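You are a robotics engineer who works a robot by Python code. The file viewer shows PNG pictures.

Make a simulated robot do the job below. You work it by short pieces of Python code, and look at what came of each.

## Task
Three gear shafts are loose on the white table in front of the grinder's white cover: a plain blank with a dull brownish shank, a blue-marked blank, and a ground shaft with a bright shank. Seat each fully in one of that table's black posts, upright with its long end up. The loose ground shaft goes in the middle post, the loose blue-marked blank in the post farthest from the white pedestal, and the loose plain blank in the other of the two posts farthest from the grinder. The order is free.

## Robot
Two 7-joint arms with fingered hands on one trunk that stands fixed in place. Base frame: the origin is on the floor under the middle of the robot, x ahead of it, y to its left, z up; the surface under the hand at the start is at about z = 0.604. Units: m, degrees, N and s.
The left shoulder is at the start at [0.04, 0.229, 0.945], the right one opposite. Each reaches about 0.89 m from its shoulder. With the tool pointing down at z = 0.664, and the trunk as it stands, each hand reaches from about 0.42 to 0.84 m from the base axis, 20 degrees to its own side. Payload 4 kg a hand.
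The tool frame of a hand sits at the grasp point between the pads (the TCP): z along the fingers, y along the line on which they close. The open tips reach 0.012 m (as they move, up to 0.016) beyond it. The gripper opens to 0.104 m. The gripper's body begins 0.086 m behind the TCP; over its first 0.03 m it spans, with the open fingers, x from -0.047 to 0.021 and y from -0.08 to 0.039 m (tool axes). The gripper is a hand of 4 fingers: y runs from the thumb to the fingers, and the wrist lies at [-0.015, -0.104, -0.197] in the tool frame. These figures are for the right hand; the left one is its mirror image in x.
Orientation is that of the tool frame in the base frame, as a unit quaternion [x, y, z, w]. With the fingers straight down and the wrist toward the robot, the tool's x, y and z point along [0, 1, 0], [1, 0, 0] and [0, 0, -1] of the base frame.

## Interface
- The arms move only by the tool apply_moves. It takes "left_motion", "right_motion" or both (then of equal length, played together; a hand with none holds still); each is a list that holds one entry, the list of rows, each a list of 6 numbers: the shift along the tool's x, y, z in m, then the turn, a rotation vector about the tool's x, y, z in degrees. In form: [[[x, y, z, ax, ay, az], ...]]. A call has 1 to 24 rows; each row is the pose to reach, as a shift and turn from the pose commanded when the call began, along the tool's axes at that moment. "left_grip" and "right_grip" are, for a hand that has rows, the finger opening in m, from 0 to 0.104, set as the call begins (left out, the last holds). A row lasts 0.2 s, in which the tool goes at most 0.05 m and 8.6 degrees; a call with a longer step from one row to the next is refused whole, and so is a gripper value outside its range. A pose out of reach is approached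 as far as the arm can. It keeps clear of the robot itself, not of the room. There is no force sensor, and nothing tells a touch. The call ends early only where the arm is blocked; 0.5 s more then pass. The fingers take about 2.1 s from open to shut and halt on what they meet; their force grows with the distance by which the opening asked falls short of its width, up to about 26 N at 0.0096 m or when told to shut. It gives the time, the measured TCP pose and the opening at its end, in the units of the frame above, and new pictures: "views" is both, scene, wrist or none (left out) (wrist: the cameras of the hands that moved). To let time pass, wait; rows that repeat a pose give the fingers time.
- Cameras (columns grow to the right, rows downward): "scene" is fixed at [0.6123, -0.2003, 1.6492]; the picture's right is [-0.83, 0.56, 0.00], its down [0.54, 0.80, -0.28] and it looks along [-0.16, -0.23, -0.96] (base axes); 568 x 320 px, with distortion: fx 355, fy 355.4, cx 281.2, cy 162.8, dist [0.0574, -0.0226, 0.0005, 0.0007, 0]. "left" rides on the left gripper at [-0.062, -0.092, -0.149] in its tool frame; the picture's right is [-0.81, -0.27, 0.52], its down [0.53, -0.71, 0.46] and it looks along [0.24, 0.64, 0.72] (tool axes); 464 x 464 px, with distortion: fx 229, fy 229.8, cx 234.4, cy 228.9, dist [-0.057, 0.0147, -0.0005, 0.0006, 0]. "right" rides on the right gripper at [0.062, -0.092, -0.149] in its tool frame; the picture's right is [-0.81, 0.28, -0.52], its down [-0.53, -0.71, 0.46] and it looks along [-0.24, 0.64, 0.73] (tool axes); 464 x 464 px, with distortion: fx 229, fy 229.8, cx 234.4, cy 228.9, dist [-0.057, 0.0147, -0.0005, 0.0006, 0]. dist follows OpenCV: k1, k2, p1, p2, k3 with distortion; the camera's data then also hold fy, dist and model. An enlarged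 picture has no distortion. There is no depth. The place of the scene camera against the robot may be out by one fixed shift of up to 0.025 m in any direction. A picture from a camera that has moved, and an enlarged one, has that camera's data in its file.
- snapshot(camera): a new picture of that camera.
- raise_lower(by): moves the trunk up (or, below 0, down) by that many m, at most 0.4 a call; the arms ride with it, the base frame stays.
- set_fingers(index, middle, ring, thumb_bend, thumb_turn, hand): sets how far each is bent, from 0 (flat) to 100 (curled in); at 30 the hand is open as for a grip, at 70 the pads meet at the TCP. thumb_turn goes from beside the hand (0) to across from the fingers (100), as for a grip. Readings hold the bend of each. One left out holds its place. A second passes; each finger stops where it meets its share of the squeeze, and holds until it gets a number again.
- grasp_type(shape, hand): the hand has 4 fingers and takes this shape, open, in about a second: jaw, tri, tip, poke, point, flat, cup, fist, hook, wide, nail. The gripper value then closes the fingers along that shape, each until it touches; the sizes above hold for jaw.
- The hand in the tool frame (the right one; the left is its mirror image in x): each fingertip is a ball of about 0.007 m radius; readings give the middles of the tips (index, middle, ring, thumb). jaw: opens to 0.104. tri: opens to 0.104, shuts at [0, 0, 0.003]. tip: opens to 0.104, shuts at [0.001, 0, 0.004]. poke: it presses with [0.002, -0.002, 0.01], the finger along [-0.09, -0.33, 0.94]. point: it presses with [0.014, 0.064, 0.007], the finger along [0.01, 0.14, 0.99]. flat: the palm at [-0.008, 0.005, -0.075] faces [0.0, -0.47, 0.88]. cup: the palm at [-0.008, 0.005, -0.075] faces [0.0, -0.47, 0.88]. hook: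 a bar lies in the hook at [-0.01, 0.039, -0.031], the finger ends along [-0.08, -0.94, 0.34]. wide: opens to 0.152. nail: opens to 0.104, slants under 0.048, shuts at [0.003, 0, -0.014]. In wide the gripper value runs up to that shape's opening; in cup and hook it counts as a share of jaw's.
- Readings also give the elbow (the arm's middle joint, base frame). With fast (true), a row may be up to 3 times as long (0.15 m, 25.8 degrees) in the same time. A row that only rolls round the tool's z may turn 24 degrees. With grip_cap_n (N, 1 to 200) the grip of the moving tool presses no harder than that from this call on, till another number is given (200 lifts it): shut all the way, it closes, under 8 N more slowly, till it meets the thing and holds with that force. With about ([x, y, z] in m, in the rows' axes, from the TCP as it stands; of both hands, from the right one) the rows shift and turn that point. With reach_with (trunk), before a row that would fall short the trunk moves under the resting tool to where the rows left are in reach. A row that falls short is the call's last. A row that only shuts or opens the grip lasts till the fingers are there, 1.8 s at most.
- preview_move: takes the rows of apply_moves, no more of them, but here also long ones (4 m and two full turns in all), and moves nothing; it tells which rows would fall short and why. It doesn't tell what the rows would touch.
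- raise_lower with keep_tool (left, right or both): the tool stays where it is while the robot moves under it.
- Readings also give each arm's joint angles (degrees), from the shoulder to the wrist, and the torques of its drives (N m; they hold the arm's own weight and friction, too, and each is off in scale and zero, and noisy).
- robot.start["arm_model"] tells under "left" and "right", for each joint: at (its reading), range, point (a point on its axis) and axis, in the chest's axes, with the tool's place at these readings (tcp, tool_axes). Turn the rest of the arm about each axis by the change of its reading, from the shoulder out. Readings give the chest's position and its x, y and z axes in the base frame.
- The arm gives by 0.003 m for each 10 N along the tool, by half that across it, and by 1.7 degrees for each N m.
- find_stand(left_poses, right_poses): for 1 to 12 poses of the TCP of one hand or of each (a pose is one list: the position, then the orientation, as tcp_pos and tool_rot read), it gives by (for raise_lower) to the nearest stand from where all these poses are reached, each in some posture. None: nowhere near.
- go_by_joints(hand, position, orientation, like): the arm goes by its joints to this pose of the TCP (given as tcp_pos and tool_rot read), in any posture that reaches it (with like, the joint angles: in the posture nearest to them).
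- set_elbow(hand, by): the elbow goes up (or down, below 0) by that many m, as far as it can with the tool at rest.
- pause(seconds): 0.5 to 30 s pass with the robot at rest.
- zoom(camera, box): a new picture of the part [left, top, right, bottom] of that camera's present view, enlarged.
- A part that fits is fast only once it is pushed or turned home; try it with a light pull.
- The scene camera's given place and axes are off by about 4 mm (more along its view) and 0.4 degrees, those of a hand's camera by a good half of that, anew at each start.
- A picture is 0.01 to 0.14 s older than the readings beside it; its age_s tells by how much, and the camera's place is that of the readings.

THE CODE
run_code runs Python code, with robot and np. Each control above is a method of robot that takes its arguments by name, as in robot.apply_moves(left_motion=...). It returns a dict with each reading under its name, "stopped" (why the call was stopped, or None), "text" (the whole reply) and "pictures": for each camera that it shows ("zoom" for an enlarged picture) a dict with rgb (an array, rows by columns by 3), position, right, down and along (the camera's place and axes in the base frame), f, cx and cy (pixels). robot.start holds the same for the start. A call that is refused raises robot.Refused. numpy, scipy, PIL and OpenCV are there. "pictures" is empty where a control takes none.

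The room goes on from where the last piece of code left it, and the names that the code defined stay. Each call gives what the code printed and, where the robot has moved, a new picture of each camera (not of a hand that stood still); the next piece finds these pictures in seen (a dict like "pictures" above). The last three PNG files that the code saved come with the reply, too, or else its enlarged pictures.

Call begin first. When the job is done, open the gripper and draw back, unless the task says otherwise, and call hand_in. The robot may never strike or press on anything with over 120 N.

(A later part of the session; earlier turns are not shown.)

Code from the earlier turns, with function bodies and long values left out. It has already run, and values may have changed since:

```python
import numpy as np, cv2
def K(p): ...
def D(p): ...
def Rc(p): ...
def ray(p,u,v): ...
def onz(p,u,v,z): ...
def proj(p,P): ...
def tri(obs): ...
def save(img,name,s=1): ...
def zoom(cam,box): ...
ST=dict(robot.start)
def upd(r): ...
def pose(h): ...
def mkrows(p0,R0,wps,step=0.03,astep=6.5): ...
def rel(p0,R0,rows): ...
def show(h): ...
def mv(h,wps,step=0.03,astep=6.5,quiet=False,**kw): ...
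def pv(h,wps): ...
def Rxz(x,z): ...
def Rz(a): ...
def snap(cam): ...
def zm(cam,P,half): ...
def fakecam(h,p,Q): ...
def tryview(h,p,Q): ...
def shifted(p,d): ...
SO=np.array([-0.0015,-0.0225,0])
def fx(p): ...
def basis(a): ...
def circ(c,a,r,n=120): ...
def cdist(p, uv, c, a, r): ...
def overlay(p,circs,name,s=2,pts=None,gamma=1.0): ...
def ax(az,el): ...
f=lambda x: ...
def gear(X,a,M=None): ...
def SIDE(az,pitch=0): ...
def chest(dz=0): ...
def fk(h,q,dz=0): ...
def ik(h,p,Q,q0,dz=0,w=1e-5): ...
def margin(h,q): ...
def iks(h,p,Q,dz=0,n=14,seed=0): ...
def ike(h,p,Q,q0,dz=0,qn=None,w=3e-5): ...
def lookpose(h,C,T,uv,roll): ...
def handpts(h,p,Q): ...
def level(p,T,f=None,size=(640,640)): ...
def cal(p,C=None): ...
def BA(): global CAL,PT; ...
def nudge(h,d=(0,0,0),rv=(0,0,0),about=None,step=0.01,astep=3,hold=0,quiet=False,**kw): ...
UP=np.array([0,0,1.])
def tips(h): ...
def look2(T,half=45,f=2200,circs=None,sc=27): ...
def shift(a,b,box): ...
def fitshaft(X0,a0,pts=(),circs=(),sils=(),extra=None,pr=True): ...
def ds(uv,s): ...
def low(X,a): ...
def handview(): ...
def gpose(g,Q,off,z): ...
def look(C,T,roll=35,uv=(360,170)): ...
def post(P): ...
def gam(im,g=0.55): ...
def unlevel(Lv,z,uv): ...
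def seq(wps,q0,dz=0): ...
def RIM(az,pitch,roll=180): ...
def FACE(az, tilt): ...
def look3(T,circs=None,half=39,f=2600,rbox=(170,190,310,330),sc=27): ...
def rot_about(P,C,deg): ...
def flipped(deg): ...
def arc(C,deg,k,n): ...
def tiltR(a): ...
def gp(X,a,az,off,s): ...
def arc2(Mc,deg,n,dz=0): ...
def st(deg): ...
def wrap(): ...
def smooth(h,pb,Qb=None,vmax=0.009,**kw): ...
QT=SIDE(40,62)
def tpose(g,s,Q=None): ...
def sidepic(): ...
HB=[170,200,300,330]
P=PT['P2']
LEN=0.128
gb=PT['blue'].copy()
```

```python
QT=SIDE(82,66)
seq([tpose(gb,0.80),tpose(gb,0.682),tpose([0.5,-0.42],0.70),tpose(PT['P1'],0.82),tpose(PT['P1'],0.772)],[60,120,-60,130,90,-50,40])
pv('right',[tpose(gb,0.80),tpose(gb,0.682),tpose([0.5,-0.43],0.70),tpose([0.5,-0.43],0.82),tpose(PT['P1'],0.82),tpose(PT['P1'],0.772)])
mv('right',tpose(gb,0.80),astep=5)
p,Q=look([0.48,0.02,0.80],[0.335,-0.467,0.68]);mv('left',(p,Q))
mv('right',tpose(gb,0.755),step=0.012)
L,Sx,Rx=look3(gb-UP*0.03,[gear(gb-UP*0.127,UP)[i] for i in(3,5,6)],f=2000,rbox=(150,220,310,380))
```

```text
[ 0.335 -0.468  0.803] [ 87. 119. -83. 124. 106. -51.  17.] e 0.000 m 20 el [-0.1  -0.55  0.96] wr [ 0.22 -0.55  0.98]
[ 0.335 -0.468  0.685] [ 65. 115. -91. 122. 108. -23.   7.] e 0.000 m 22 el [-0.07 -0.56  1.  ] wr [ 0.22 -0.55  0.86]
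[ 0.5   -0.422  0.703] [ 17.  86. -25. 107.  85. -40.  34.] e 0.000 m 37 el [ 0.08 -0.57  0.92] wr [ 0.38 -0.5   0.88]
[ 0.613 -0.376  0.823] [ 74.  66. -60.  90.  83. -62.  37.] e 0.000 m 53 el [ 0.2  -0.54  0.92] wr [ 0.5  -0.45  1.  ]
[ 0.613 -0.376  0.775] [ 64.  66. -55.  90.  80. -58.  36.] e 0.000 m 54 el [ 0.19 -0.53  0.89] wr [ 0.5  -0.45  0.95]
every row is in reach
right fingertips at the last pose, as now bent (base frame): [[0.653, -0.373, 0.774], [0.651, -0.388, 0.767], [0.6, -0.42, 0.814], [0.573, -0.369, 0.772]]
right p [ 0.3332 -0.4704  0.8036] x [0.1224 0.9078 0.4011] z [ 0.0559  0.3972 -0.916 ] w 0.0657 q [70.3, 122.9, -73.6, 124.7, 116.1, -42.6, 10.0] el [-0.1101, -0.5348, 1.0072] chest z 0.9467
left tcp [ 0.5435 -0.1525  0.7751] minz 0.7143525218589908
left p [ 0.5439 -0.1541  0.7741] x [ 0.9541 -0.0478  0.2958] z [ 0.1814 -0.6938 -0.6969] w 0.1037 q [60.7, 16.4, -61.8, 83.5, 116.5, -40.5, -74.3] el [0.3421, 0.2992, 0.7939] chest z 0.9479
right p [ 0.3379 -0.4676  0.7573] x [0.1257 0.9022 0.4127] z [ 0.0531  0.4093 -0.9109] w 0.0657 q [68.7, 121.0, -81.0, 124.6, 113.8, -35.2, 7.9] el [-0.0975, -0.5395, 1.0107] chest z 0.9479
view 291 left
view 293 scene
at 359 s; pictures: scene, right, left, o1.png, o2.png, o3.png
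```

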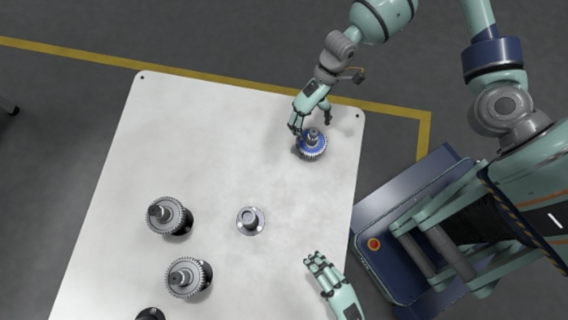

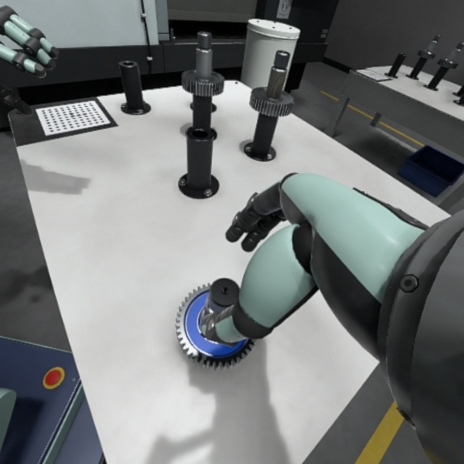

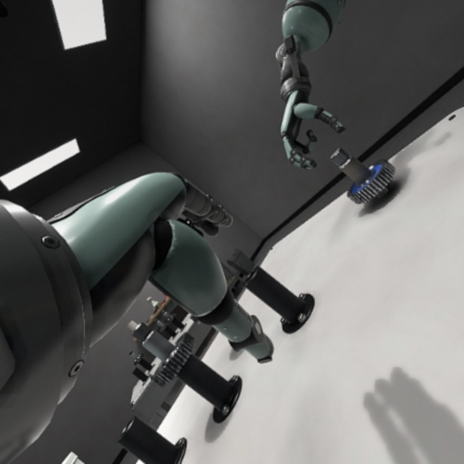

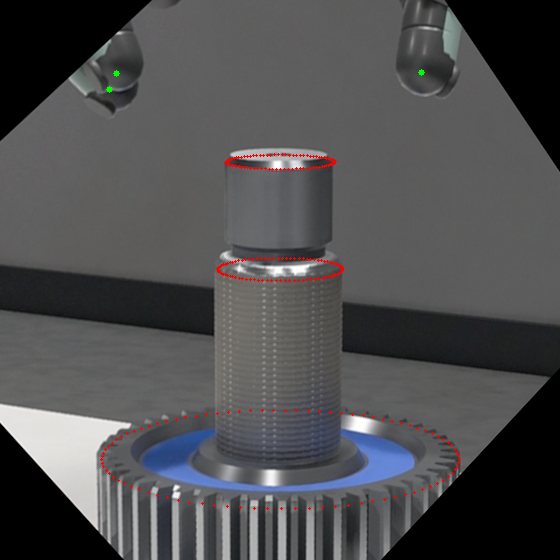

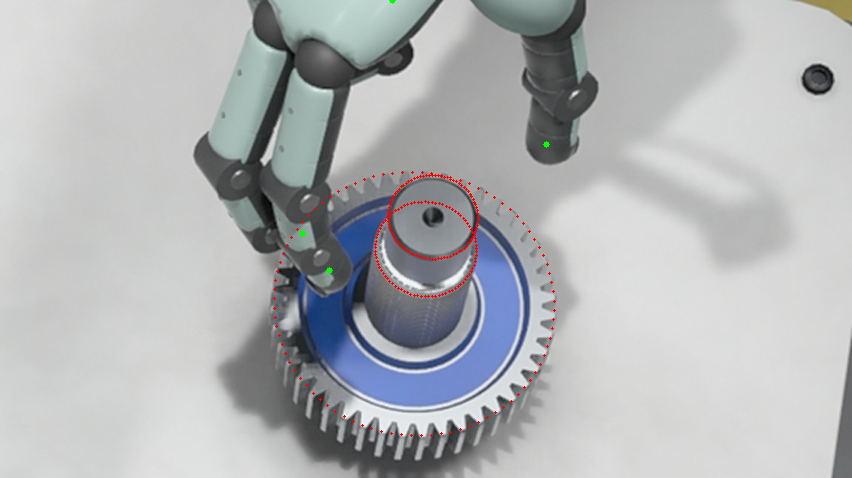

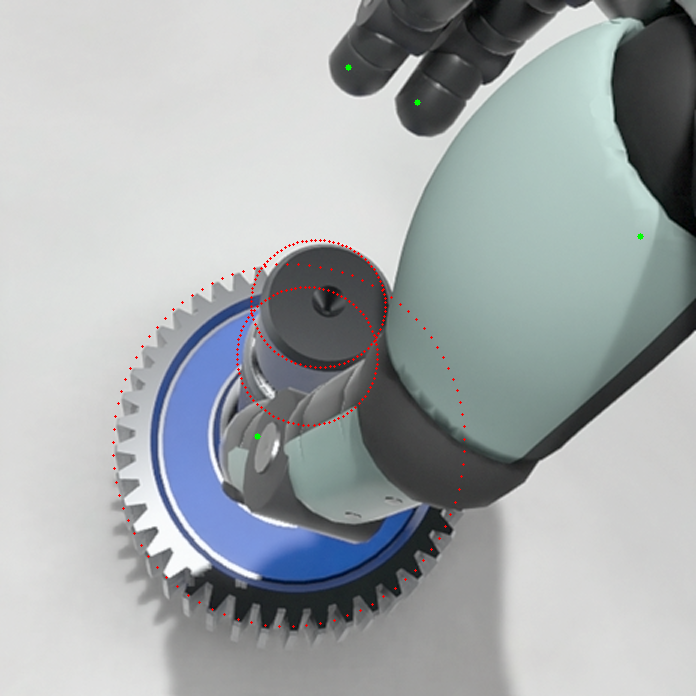

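```python
g=gb+[0.0003,-0.0005,0]
p,Q=pose('right');nudge('right',tpose(g,0.70,Q)[0]-p,step=0.008,quiet=True)
p,Q=pose('right');nudge('right',tpose(g,0.682,Q)[0]-p,step=0.005,hold=3,right_grip=0.046)
fw=np.array([np.cos(np.radians(82)),np.sin(np.radians(82)),0]);yd=Q.apply([0,1,0])
print((tips('right')-[g[0],g[1],0.604])@np.array([fw,yd,UP]).T)
L,Sx,Rx=look3(g-UP*0.05,[gear(g-UP*0.127,UP)[i] for i in(3,5,6)],f=2000,rbox=(160,190,320,350))
```

```text
right p [ 0.3371 -0.4671  0.686 ] x [0.1254 0.9027 0.4115] z [ 0.0544  0.4079 -0.9114] w 0.0463 q [66.2, 116.7, -91.8, 122.8, 110.7, -23.7, 4.1] el [-0.0775, -0.5486, 1.0006] chest z 0.9479
[[ 0.0092  0.032   0.0819]
 [-0.0058  0.0308  0.0751]
 [-0.0451 -0.0059  0.122 ]
 [ 0.001  -0.0306  0.0796]]
view 295 left
view 297 scene
at 363 s; pictures: scene, right, o1.png, o2.png, o3.png
```

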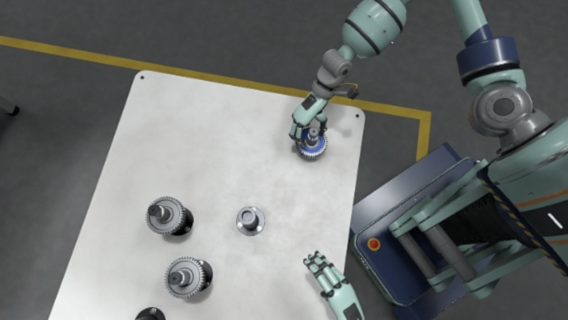

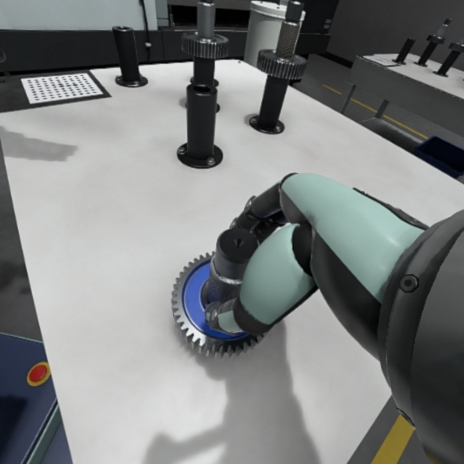

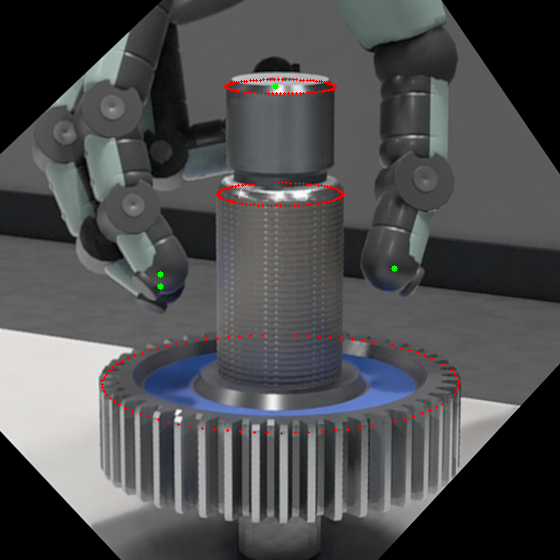

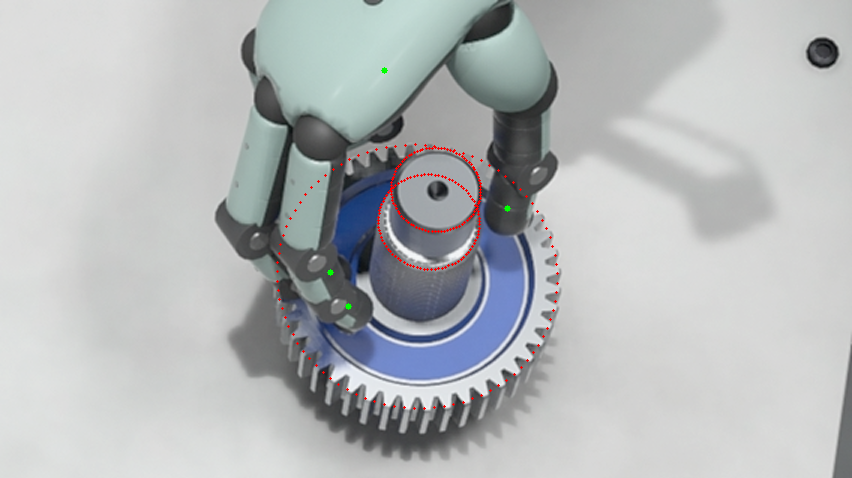

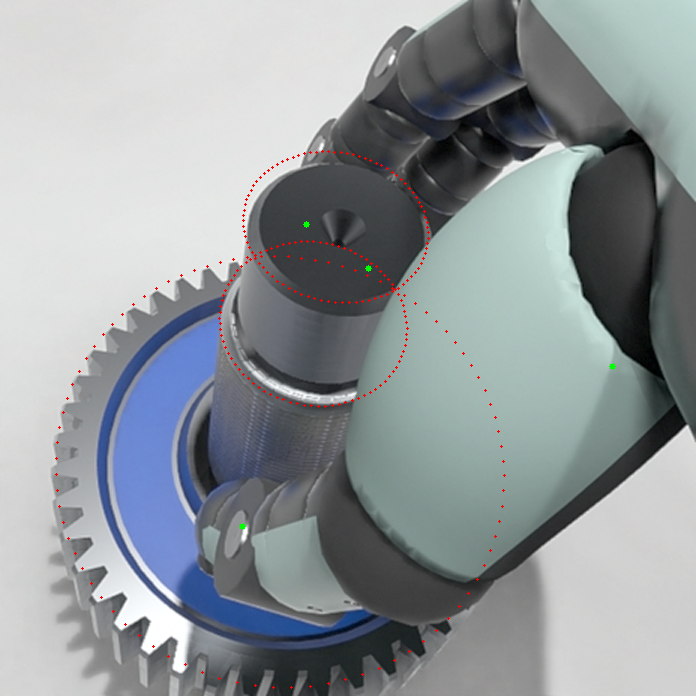

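```python
nudge('right',-0.0019*fw-0.0005*yd-UP*0.0015,quiet=True)
nudge('right',hold=7,right_grip=0.0,grip_cap_n=6,quiet=True);print(ST['right_gripper_width'],ST['right_fingertips'])
nudge('right',hold=7,right_grip=0.0,grip_cap_n=200,quiet=True);print(ST['right_gripper_width'],ST['right_fingertips'],ST['right_joint torques'])
def sidepic():
    p,Q=pose('right');T=p-UP*0.015;f1=zm('left',T,50);return level(cal(f1),T,1600,(420,520))
ims=[sidepic()['rgb']];hs=[zoom('right',HB)['rgb'][:,:420]]
smooth('right',pose('right')[0]+UP*0.015,vmax=0.004);print(ST['right_fingertips']);ims.append(sidepic()['rgb']);hs.append(zoom('right',HB)['rgb'][:,:420])
upd(robot.pause(seconds=7));print(ST['right_gripper_width'],ST['right_fingertips'],ST['right_joint torques']);ims.append(sidepic()['rgb']);hs.append(zoom('right',HB)['rgb'][:,:420])
save(gam(np.vstack([np.hstack(ims),np.hstack(hs)]),0.75),'o1.png')
```

```text
0.0285 [[0.0096, 0.0195, 0.0033], [-0.0091, 0.02, 0.0021], [-0.0251, -0.0038, -0.0659], [0.0002, -0.0231, 0.0024]]
0.023 [[0.0093, 0.0185, 0.0043], [-0.0092, 0.0192, 0.003], [-0.0265, -0.0055, -0.0662], [0.0003, -0.0213, 0.0034]] [2.32, 4.08, 5.92, 0.54, 0.2, 0.91, -0.21]
view 299 left
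right p [ 0.3376 -0.4692  0.6984] x [0.1272 0.9001 0.4166] z [ 0.0523  0.4134 -0.9091] w 0.0218 q [66.5, 117.7, -89.8, 123.1, 111.5, -25.9, 4.4] el [-0.0812, -0.5477, 1.003] chest z 0.9469
    [61.0, 60.0, 100.0, 59.0, 100.0] [6.07, 6.1, 11.4, 1.12, 1.18, 2.33, 0.16]
[[0.0075, 0.018, 0.0044], [-0.0087, 0.0199, 0.0041], [-0.0265, -0.0055, -0.0662], [-0.0009, -0.0211, 0.0029]]
view 301 left
0.0219 [[0.0092, 0.0181, 0.0031], [-0.0076, 0.0191, 0.0037], [-0.0265, -0.0055, -0.0662], [-0.0001, -0.0215, 0.0025]] [5.91, 6.31, 11.04, 1.36, 1.21, 2.36, 0.21]
view 303 left
at 377 s; pictures: scene, right, o1.png
```

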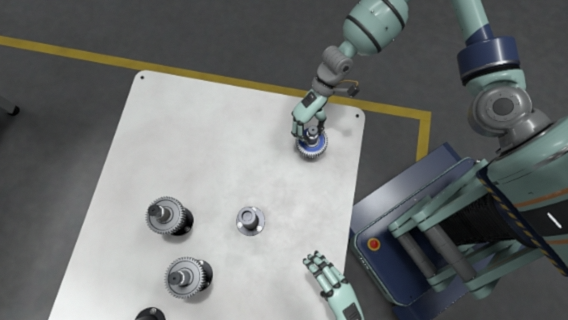

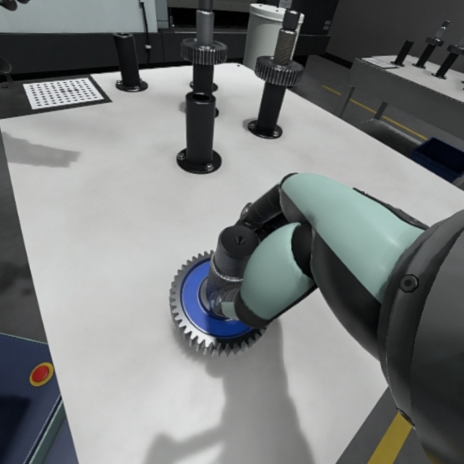

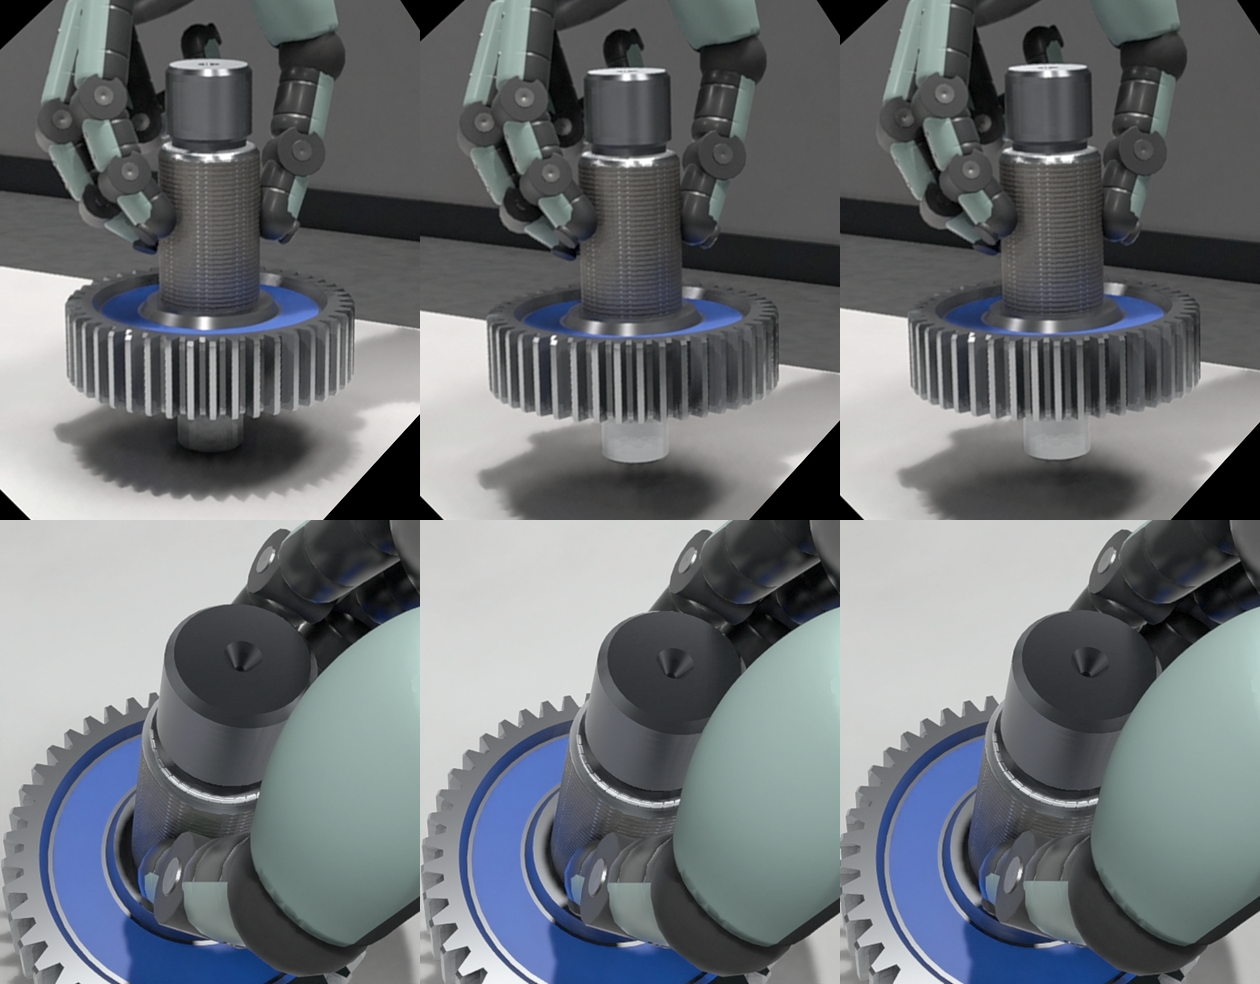

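```python
P=PT['P1']
p,Q=look([0.52,0.03,0.79],P);mv('left',(p,Q))
smooth('right',[0.50,-0.43,0.705],vmax=0.009);hs=[zoom('right',HB)['rgb']]
smooth('right',[0.50,-0.43,0.828],vmax=0.009);hs.append(zoom('right',HB)['rgb'])
save(np.hstack(hs),'o1.png')
sP=cal(zm('scene',P-SO,27));overlay(sP,post(P),'o2.png',s=1.5)
zP=zm('left',P,39);overlay(level(cal(zP),P,2400,(560,560)),post(P),'o3.png',s=1,gamma=0.6)
```

```text
left tcp [ 0.6604 -0.0902  0.7743] minz 0.7111699873455738
left p [ 0.6605 -0.0894  0.7739] x [0.8535 0.4398 0.2796] z [ 0.5048 -0.5643 -0.6533] w 0.1037 q [66.7, 24.2, -72.8, 83.0, 101.7, -11.1, -50.8] el [0.3423, 0.3439, 0.8265] chest z 0.949
right p [ 0.4977 -0.4313  0.7064] x [0.129  0.9018 0.4125] z [ 0.051   0.4094 -0.9109] w 0.0218 q [64.4, 90.8, -75.5, 107.7, 91.1, -35.7, 30.9] el [0.0649, -0.5762, 0.9481] chest z 0.9496
    [61.0, 61.0, 100.0, 59.0, 100.0] [16.05, 6.29, 14.73, 1.42, 0.96, 2.88, 0.13]
right p [ 0.5001 -0.4303  0.828 ] x [0.1285 0.9001 0.4163] z [ 0.0526  0.413  -0.9092] w 0.0217 q [73.0, 91.0, -63.5, 108.1, 96.0, -55.1, 32.9] el [0.0645, -0.5725, 0.9535] chest z 0.9496
    [62.0, 61.0, 100.0, 59.0, 100.0] [15.97, 3.04, 13.98, 0.4, 0.72, 2.93, 0.16]
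view 305 scene
view 307 left
at 388 s; pictures: scene, right, left, o1.png, o2.png, o3.png
```

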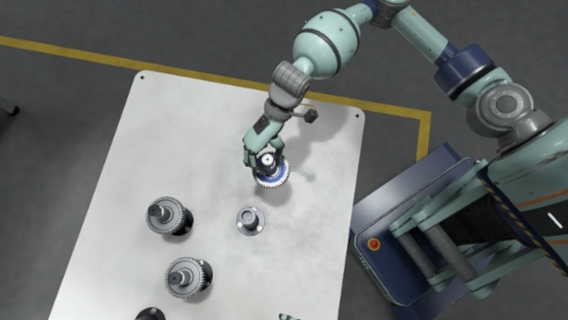

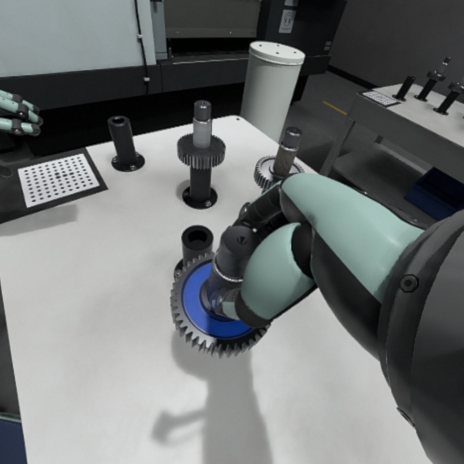

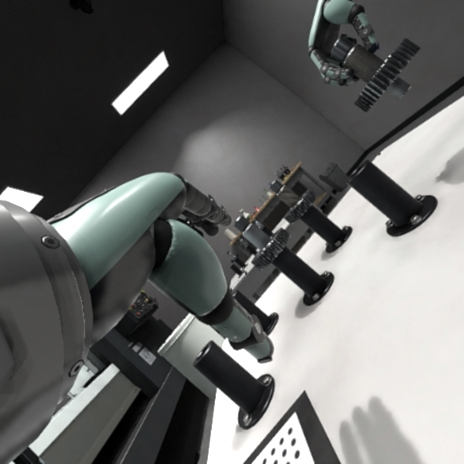

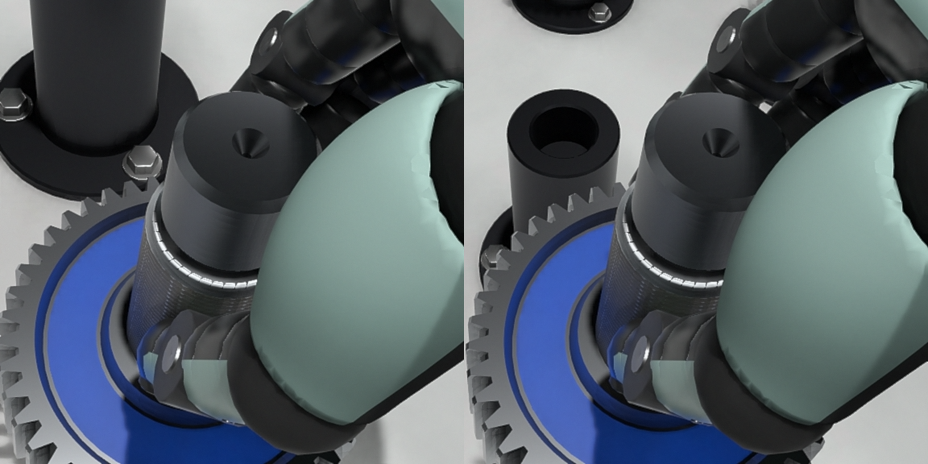

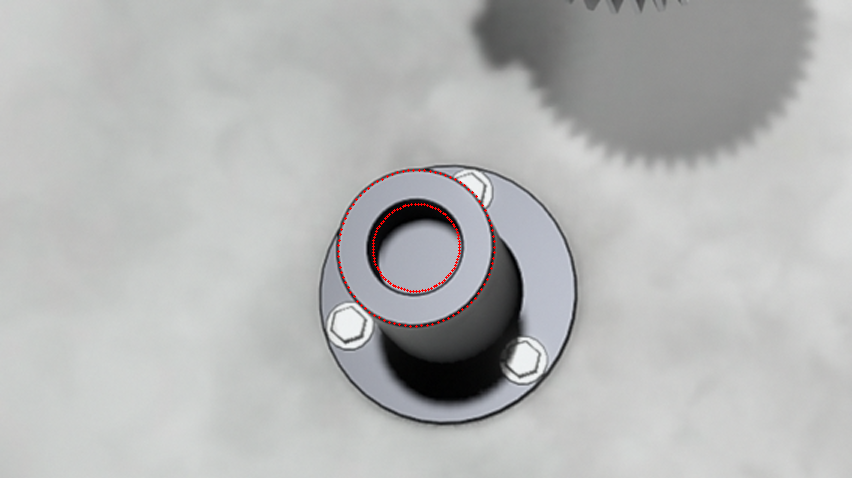

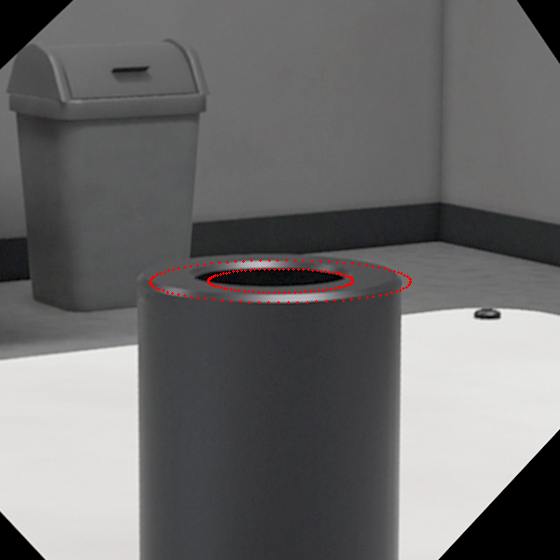

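```python
smooth('right',tpose(P,0.818)[0],vmax=0.009);print(ST['right_fingertips'])
L,Sx,Rx=look3(P+UP*0.06,None,half=55,f=1700,rbox=(150,210,310,370))
```

```text
right p [ 0.6133 -0.3763  0.8201] x [0.1263 0.9022 0.4125] z [ 0.0504  0.4095 -0.9109] w 0.0215 q [76.2, 69.4, -63.6, 93.0, 84.7, -59.9, 38.2] el [0.1885, -0.5404, 0.929] chest z 0.9515
    [62.0, 61.0, 100.0, 59.0, 100.0] [23.28, 2.61, 15.07, 2.06, 0.55, 2.97, 0.2]
[[0.0093, 0.0179, 0.0038], [-0.0098, 0.0192, 0.0037], [-0.0265, -0.0055, -0.0662], [-0.0012, -0.0213, 0.003]]
view 309 left
view 311 scene
at 393 s; pictures: scene, right, o1.png, o2.png, o3.png
```

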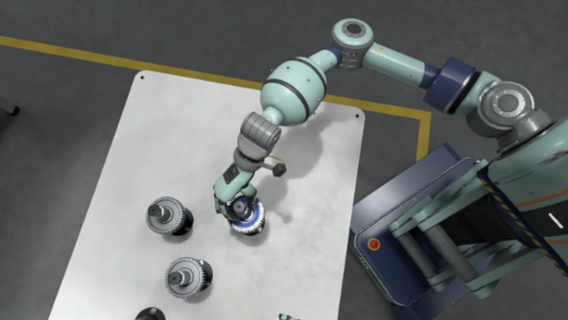

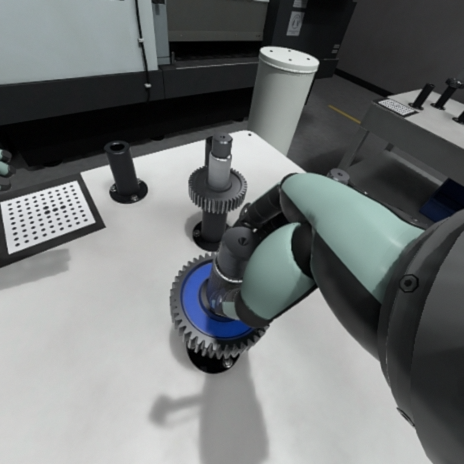

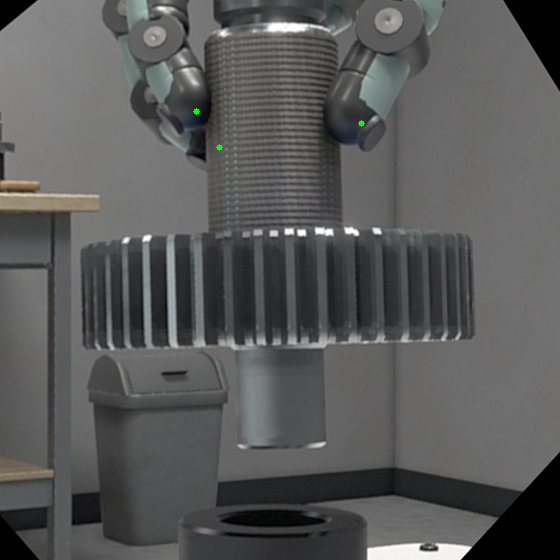

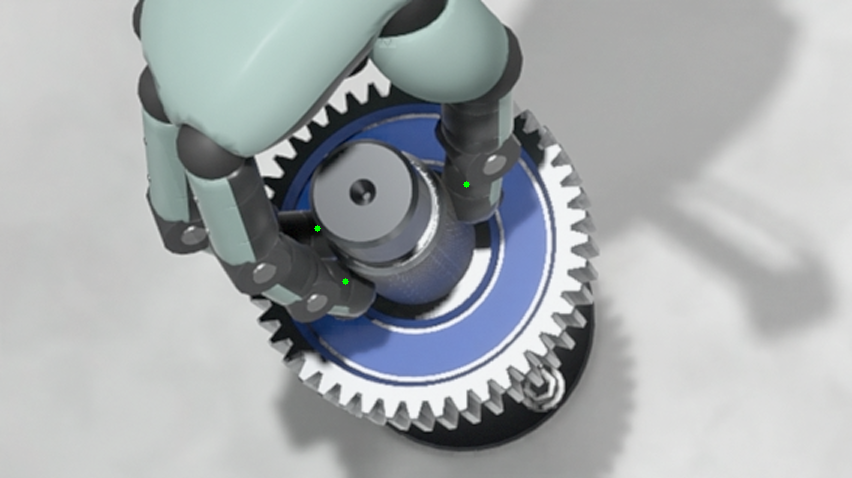

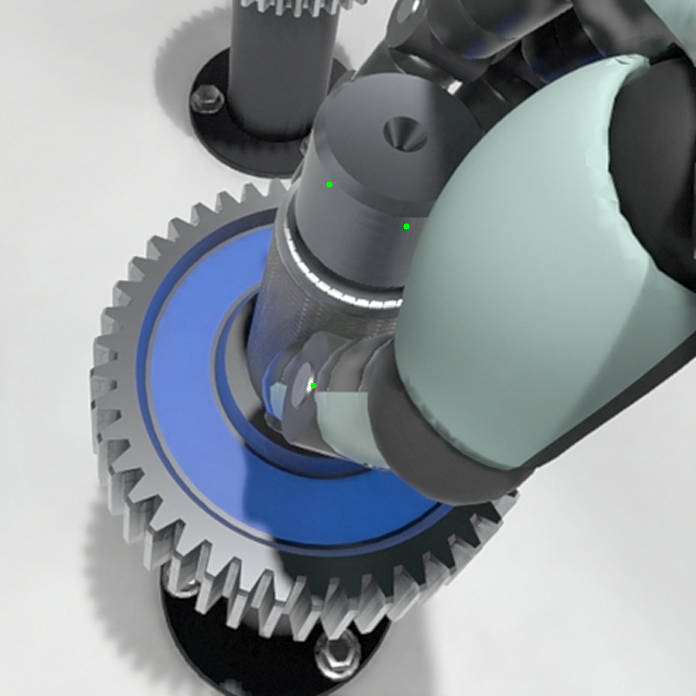

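```python
X,a=fitshaft(P+[0,0,0.02],UP,pts=[(Sx,LEN,ds((362,191),1.5)),(L,0,(282.5,445))],
  circs=[(Sx,0.05,0.047,ds([(259,320),(283,360),(300,379),(339,405),(384,417),(428,416),(470,403),(509,380),(541,348),(565,307),(578,265),(580,222),(568,180),(545,144),(515,118),(368,88)],1.5)[:-1])],
  sils=[(L,0.0107,[(237,360),(239,438),(324,358),(326,438)]),(L,0.0162,[(205,50),(209,220),(338,50),(342,220)]),(L,0.047,[(82,260),(84,335),(473,250),(475,325)])])
overlay(L,gear(X,a)+post(P),'o1.png',s=1.5,gamma=0.7);overlay(Sx,[gear(X,a)[i] for i in(2,3,6)]+post(P),'o2.png',s=1.5);overlay(Rx,[gear(X,a)[i] for i in(2,3,6)]+[(P*[1,1,0]+UP*0.608,UP,0.042)],'o3.png',s=1.5,gamma=0.6)
print(X-P)
```

```text
stub [ 0.6114 -0.3715  0.7384] axis [ 0.0366 -0.0421  0.9984] tilt 3.2 az -49 res [-0.5  0.3 -0.1  0.2 -1.4 -0.9 -0.4  0.2  0.3  0.3 -0.1 -0.2 -0.3 -0.4 -0.1  0.1 -0.4 -1.3 -2.4 -0.2 -0.2  0.1  0.1  0.2  0.3  0.1 -0.1  0.6  0.6
  0.8  0.7]
[-0.0013  0.0034  0.0195]
at 393 s; pictures: o1.png, o2.png, o3.png
```

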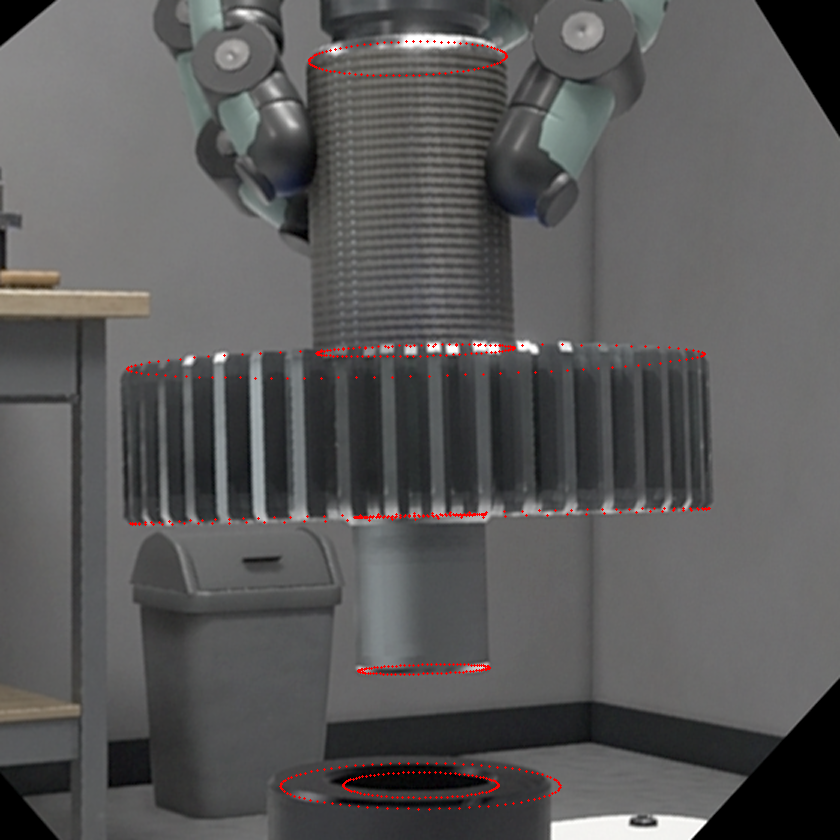

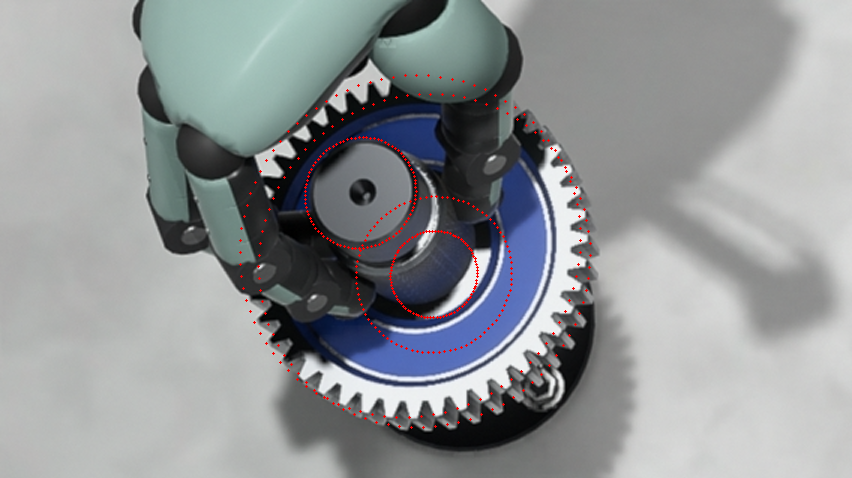

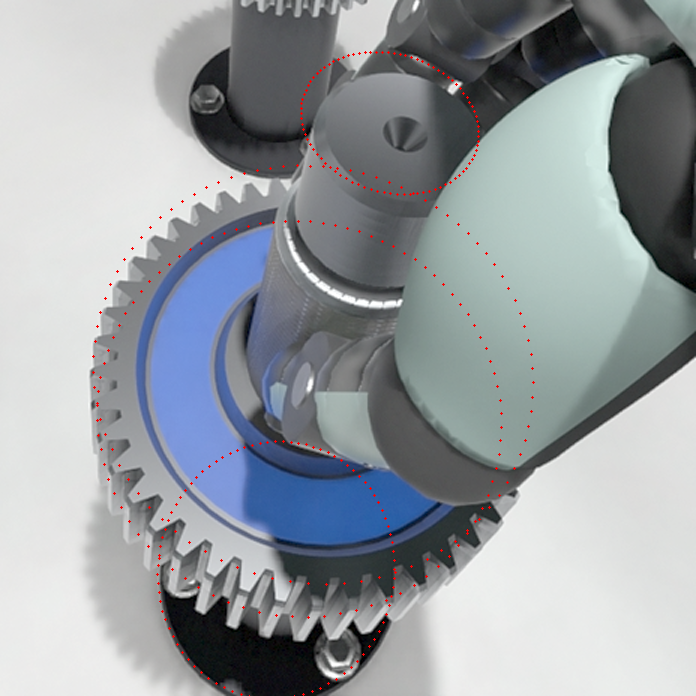

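```python
nudge('right',[0.0026,-0.0031,-0.013],rv=[-2.4,-1.9,0],about=X,step=0.003,astep=0.6)
ref=[(P+UP*(0.0065+s),UP,r_) for s,r_ in[(0,0.0107),(0.05,0.047),(LEN,0.014)]]
L,Sx,Rx=look3(P+UP*0.035,ref,half=42,f=2100,rbox=(150,210,310,370))
```

```text
right p [ 0.6137 -0.3759  0.808 ] x [0.1174 0.9185 0.3776] z [ 0.0832  0.3698 -0.9254] w 0.0218 q [74.7, 70.3, -64.2, 95.5, 80.7, -57.1, 39.8] el [0.1807, -0.5464, 0.9246] chest z 0.9515
view 313 left
view 315 scene
at 394 s; pictures: scene, right, o1.png, o2.png, o3.png
```

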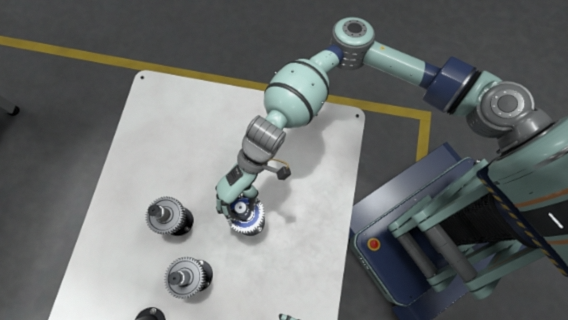

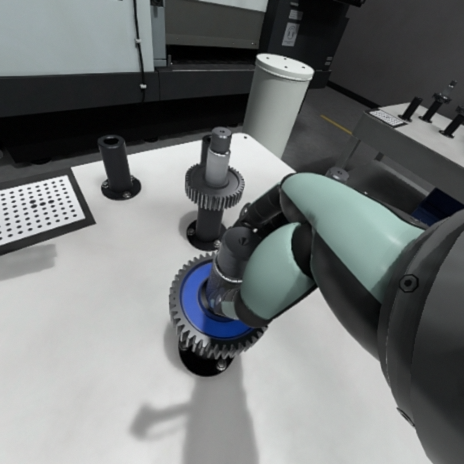

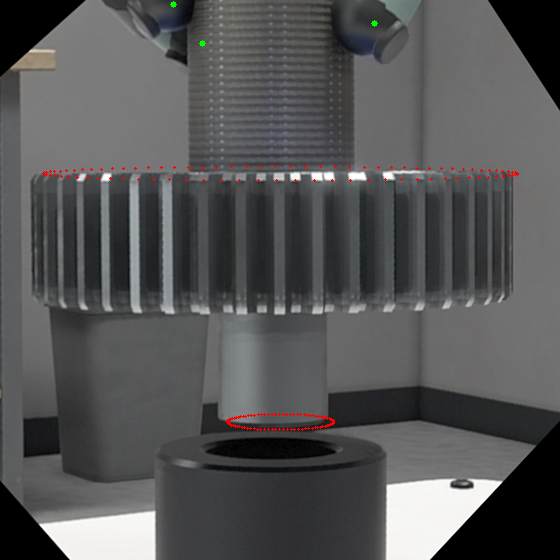

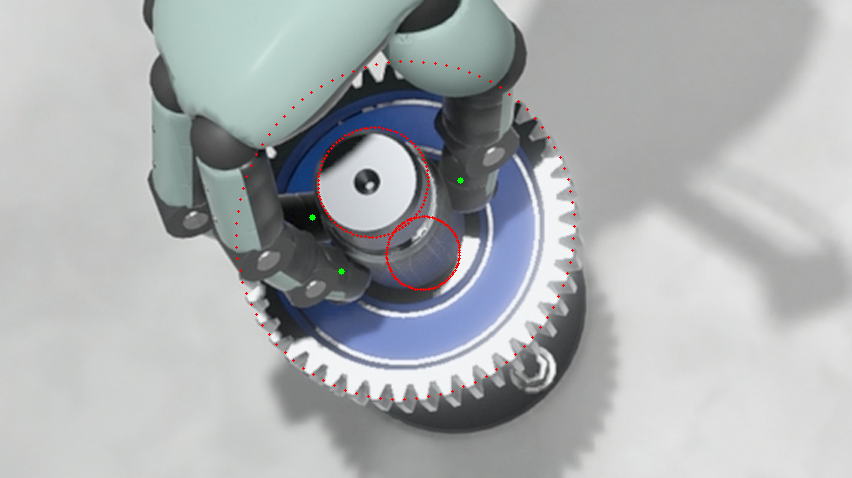

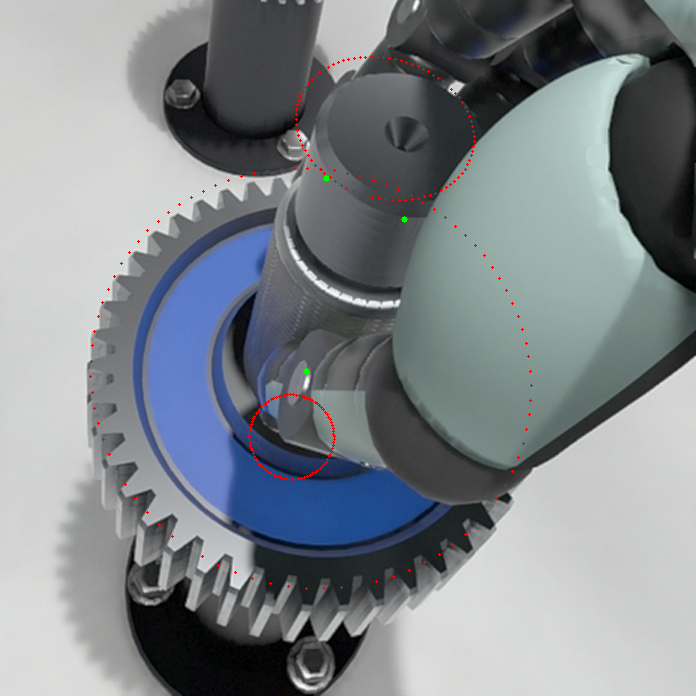

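```python
nudge('right',[0.0003,-0.0003,-0.016],step=0.003);print(ST['right_joint torques'],ST['right_fingertips'])
L,Sx,Rx=look3(P+UP*0.03,None,half=42,f=2100,rbox=(150,210,310,370))
```

```text
right p [ 0.6127 -0.3781  0.8012] x [0.1176 0.9172 0.3807] z [ 0.0892  0.3721 -0.9239] w 0.0228 q [73.5, 70.4, -64.3, 95.4, 80.3, -55.6, 39.7] el [0.1778, -0.544, 0.9278] chest z 0.952
[14.46, 0.67, 7.16, 2.03, 0.37, 0.73, -0.1] [[0.0088, 0.0178, 0.0028], [-0.0103, 0.0191, 0.0028], [-0.0265, -0.0055, -0.0662], [0.0003, -0.0207, 0.0031]]
view 317 left
view 319 scene
at 396 s; pictures: scene, right, o1.png, o2.png, o3.png
```

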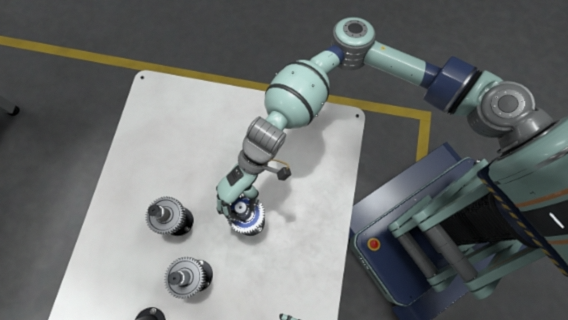

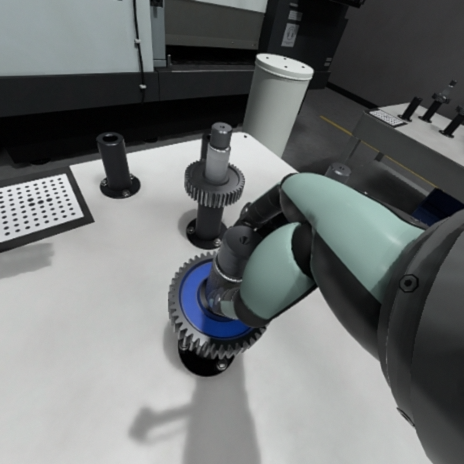

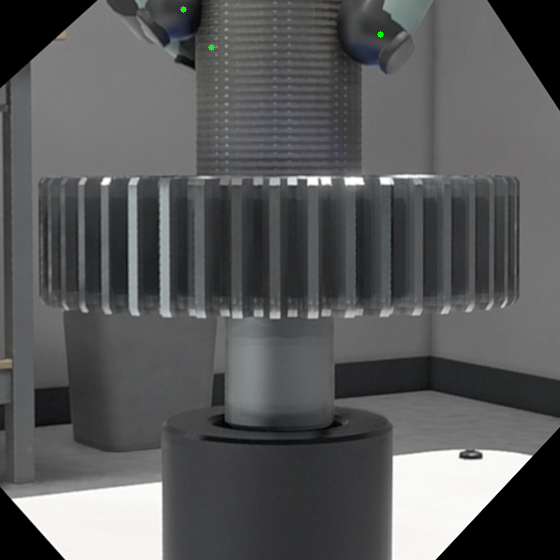

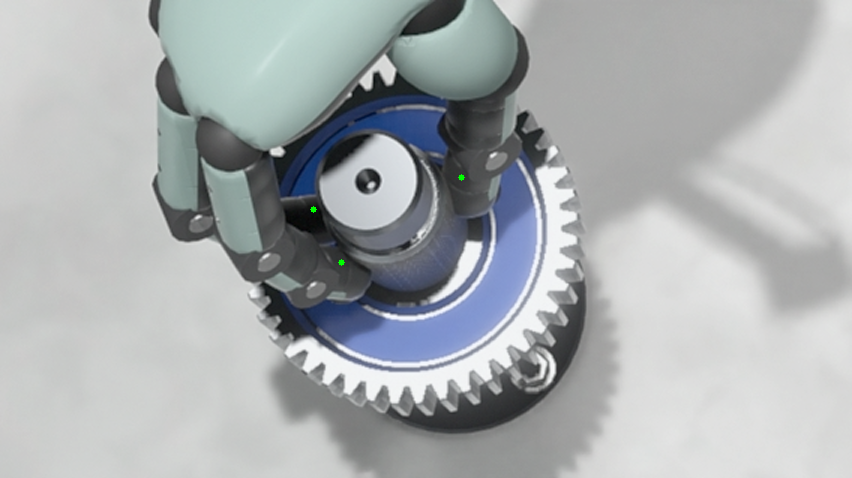

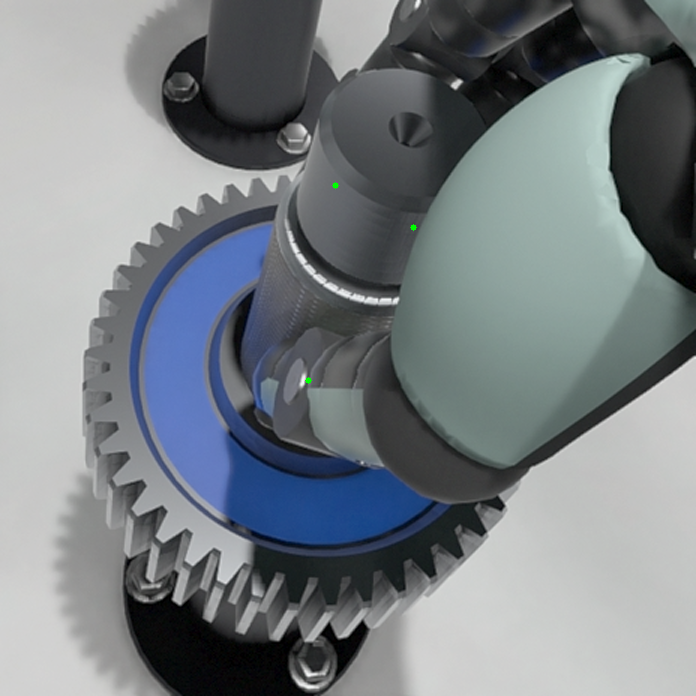

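```python
ref=[(P+UP*(0.0+s),UP,r_) for s,r_ in[(0.025,0.047),(0.05,0.047),(0.05,0.0385),(LEN,0.014)]]
overlay(Sx,ref+[(P*[1,1,0]+UP*0.608,UP,0.042)],'o2.png',s=2.5)
zl=zm('left',P,39);Lz=level(cal(zl),P+UP*0.005,5000,(800,500));overlay(Lz,[],'o1.png',s=1,gamma=0.55)
```

```text
view 321 left
at 396 s; pictures: o2.png, o1.png
```

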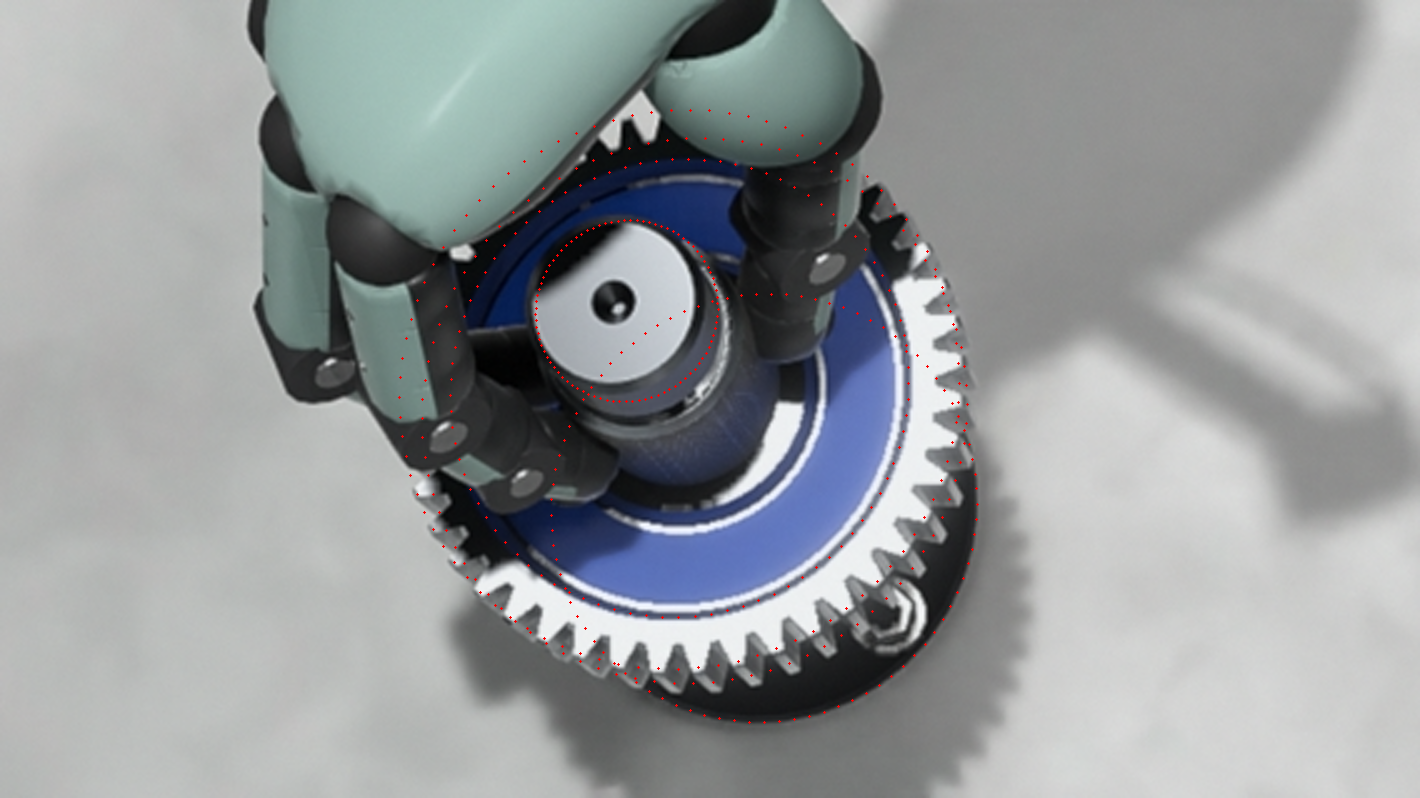

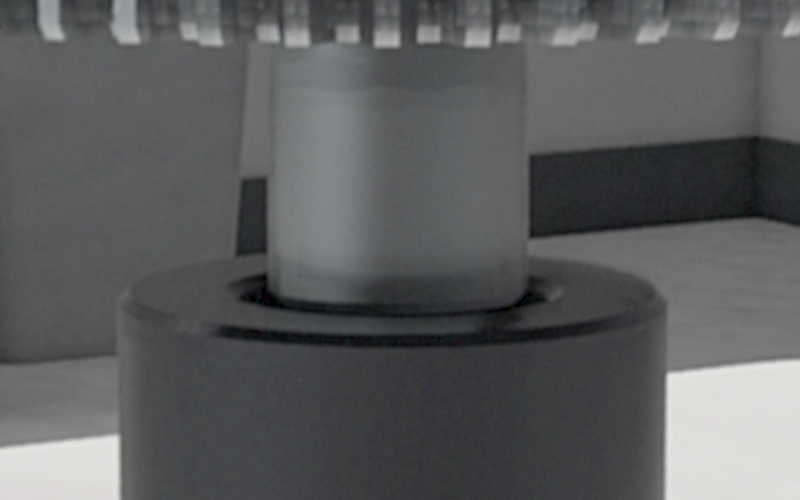

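```python
nudge('right',UP*0.012,step=0.003);print(ST['right_joint torques'])
nudge('right',[0.0013,-0.0019,0],rv=[-0.7,-1.2,0],about=P,step=0.001,astep=0.5)
def fine(dz):
    global Sx,Lz
    ref=[(P+UP*(dz+s),UP,r_) for s,r_ in[(0.05,0.047),(0.05,0.0385),(LEN,0.014)]]
    Sx=cal(zm('scene',P+UP*0.035-SO,27));overlay(Sx,ref,'o2.png',s=2.5)
    zl=zm('left',P,39);Lz=level(cal(zl),P+UP*0.005,5000,(800,500));overlay(Lz,[],'o1.png',s=1,gamma=0.55)
fine(0.003)
```

```text
right p [ 0.6142 -0.3768  0.8034] x [0.1166 0.9186 0.3777] z [ 0.0803  0.3703 -0.9254] w 0.0224 q [74.0, 70.1, -64.0, 95.2, 80.5, -56.8, 39.6] el [0.1796, -0.5422, 0.9252] chest z 0.9515
[23.77, 3.16, 15.15, 2.88, 0.25, 3.09, 0.12]
right p [ 0.6114 -0.3776  0.8041] x [0.1073 0.9236 0.368 ] z [ 0.1006  0.3581 -0.9282] w 0.0223 q [73.6, 70.8, -64.0, 96.6, 79.1, -55.7, 40.2] el [0.1752, -0.5467, 0.9243] chest z 0.9515
view 323 scene
view 325 left
at 398 s; pictures: scene, right, o2.png, o1.png
```

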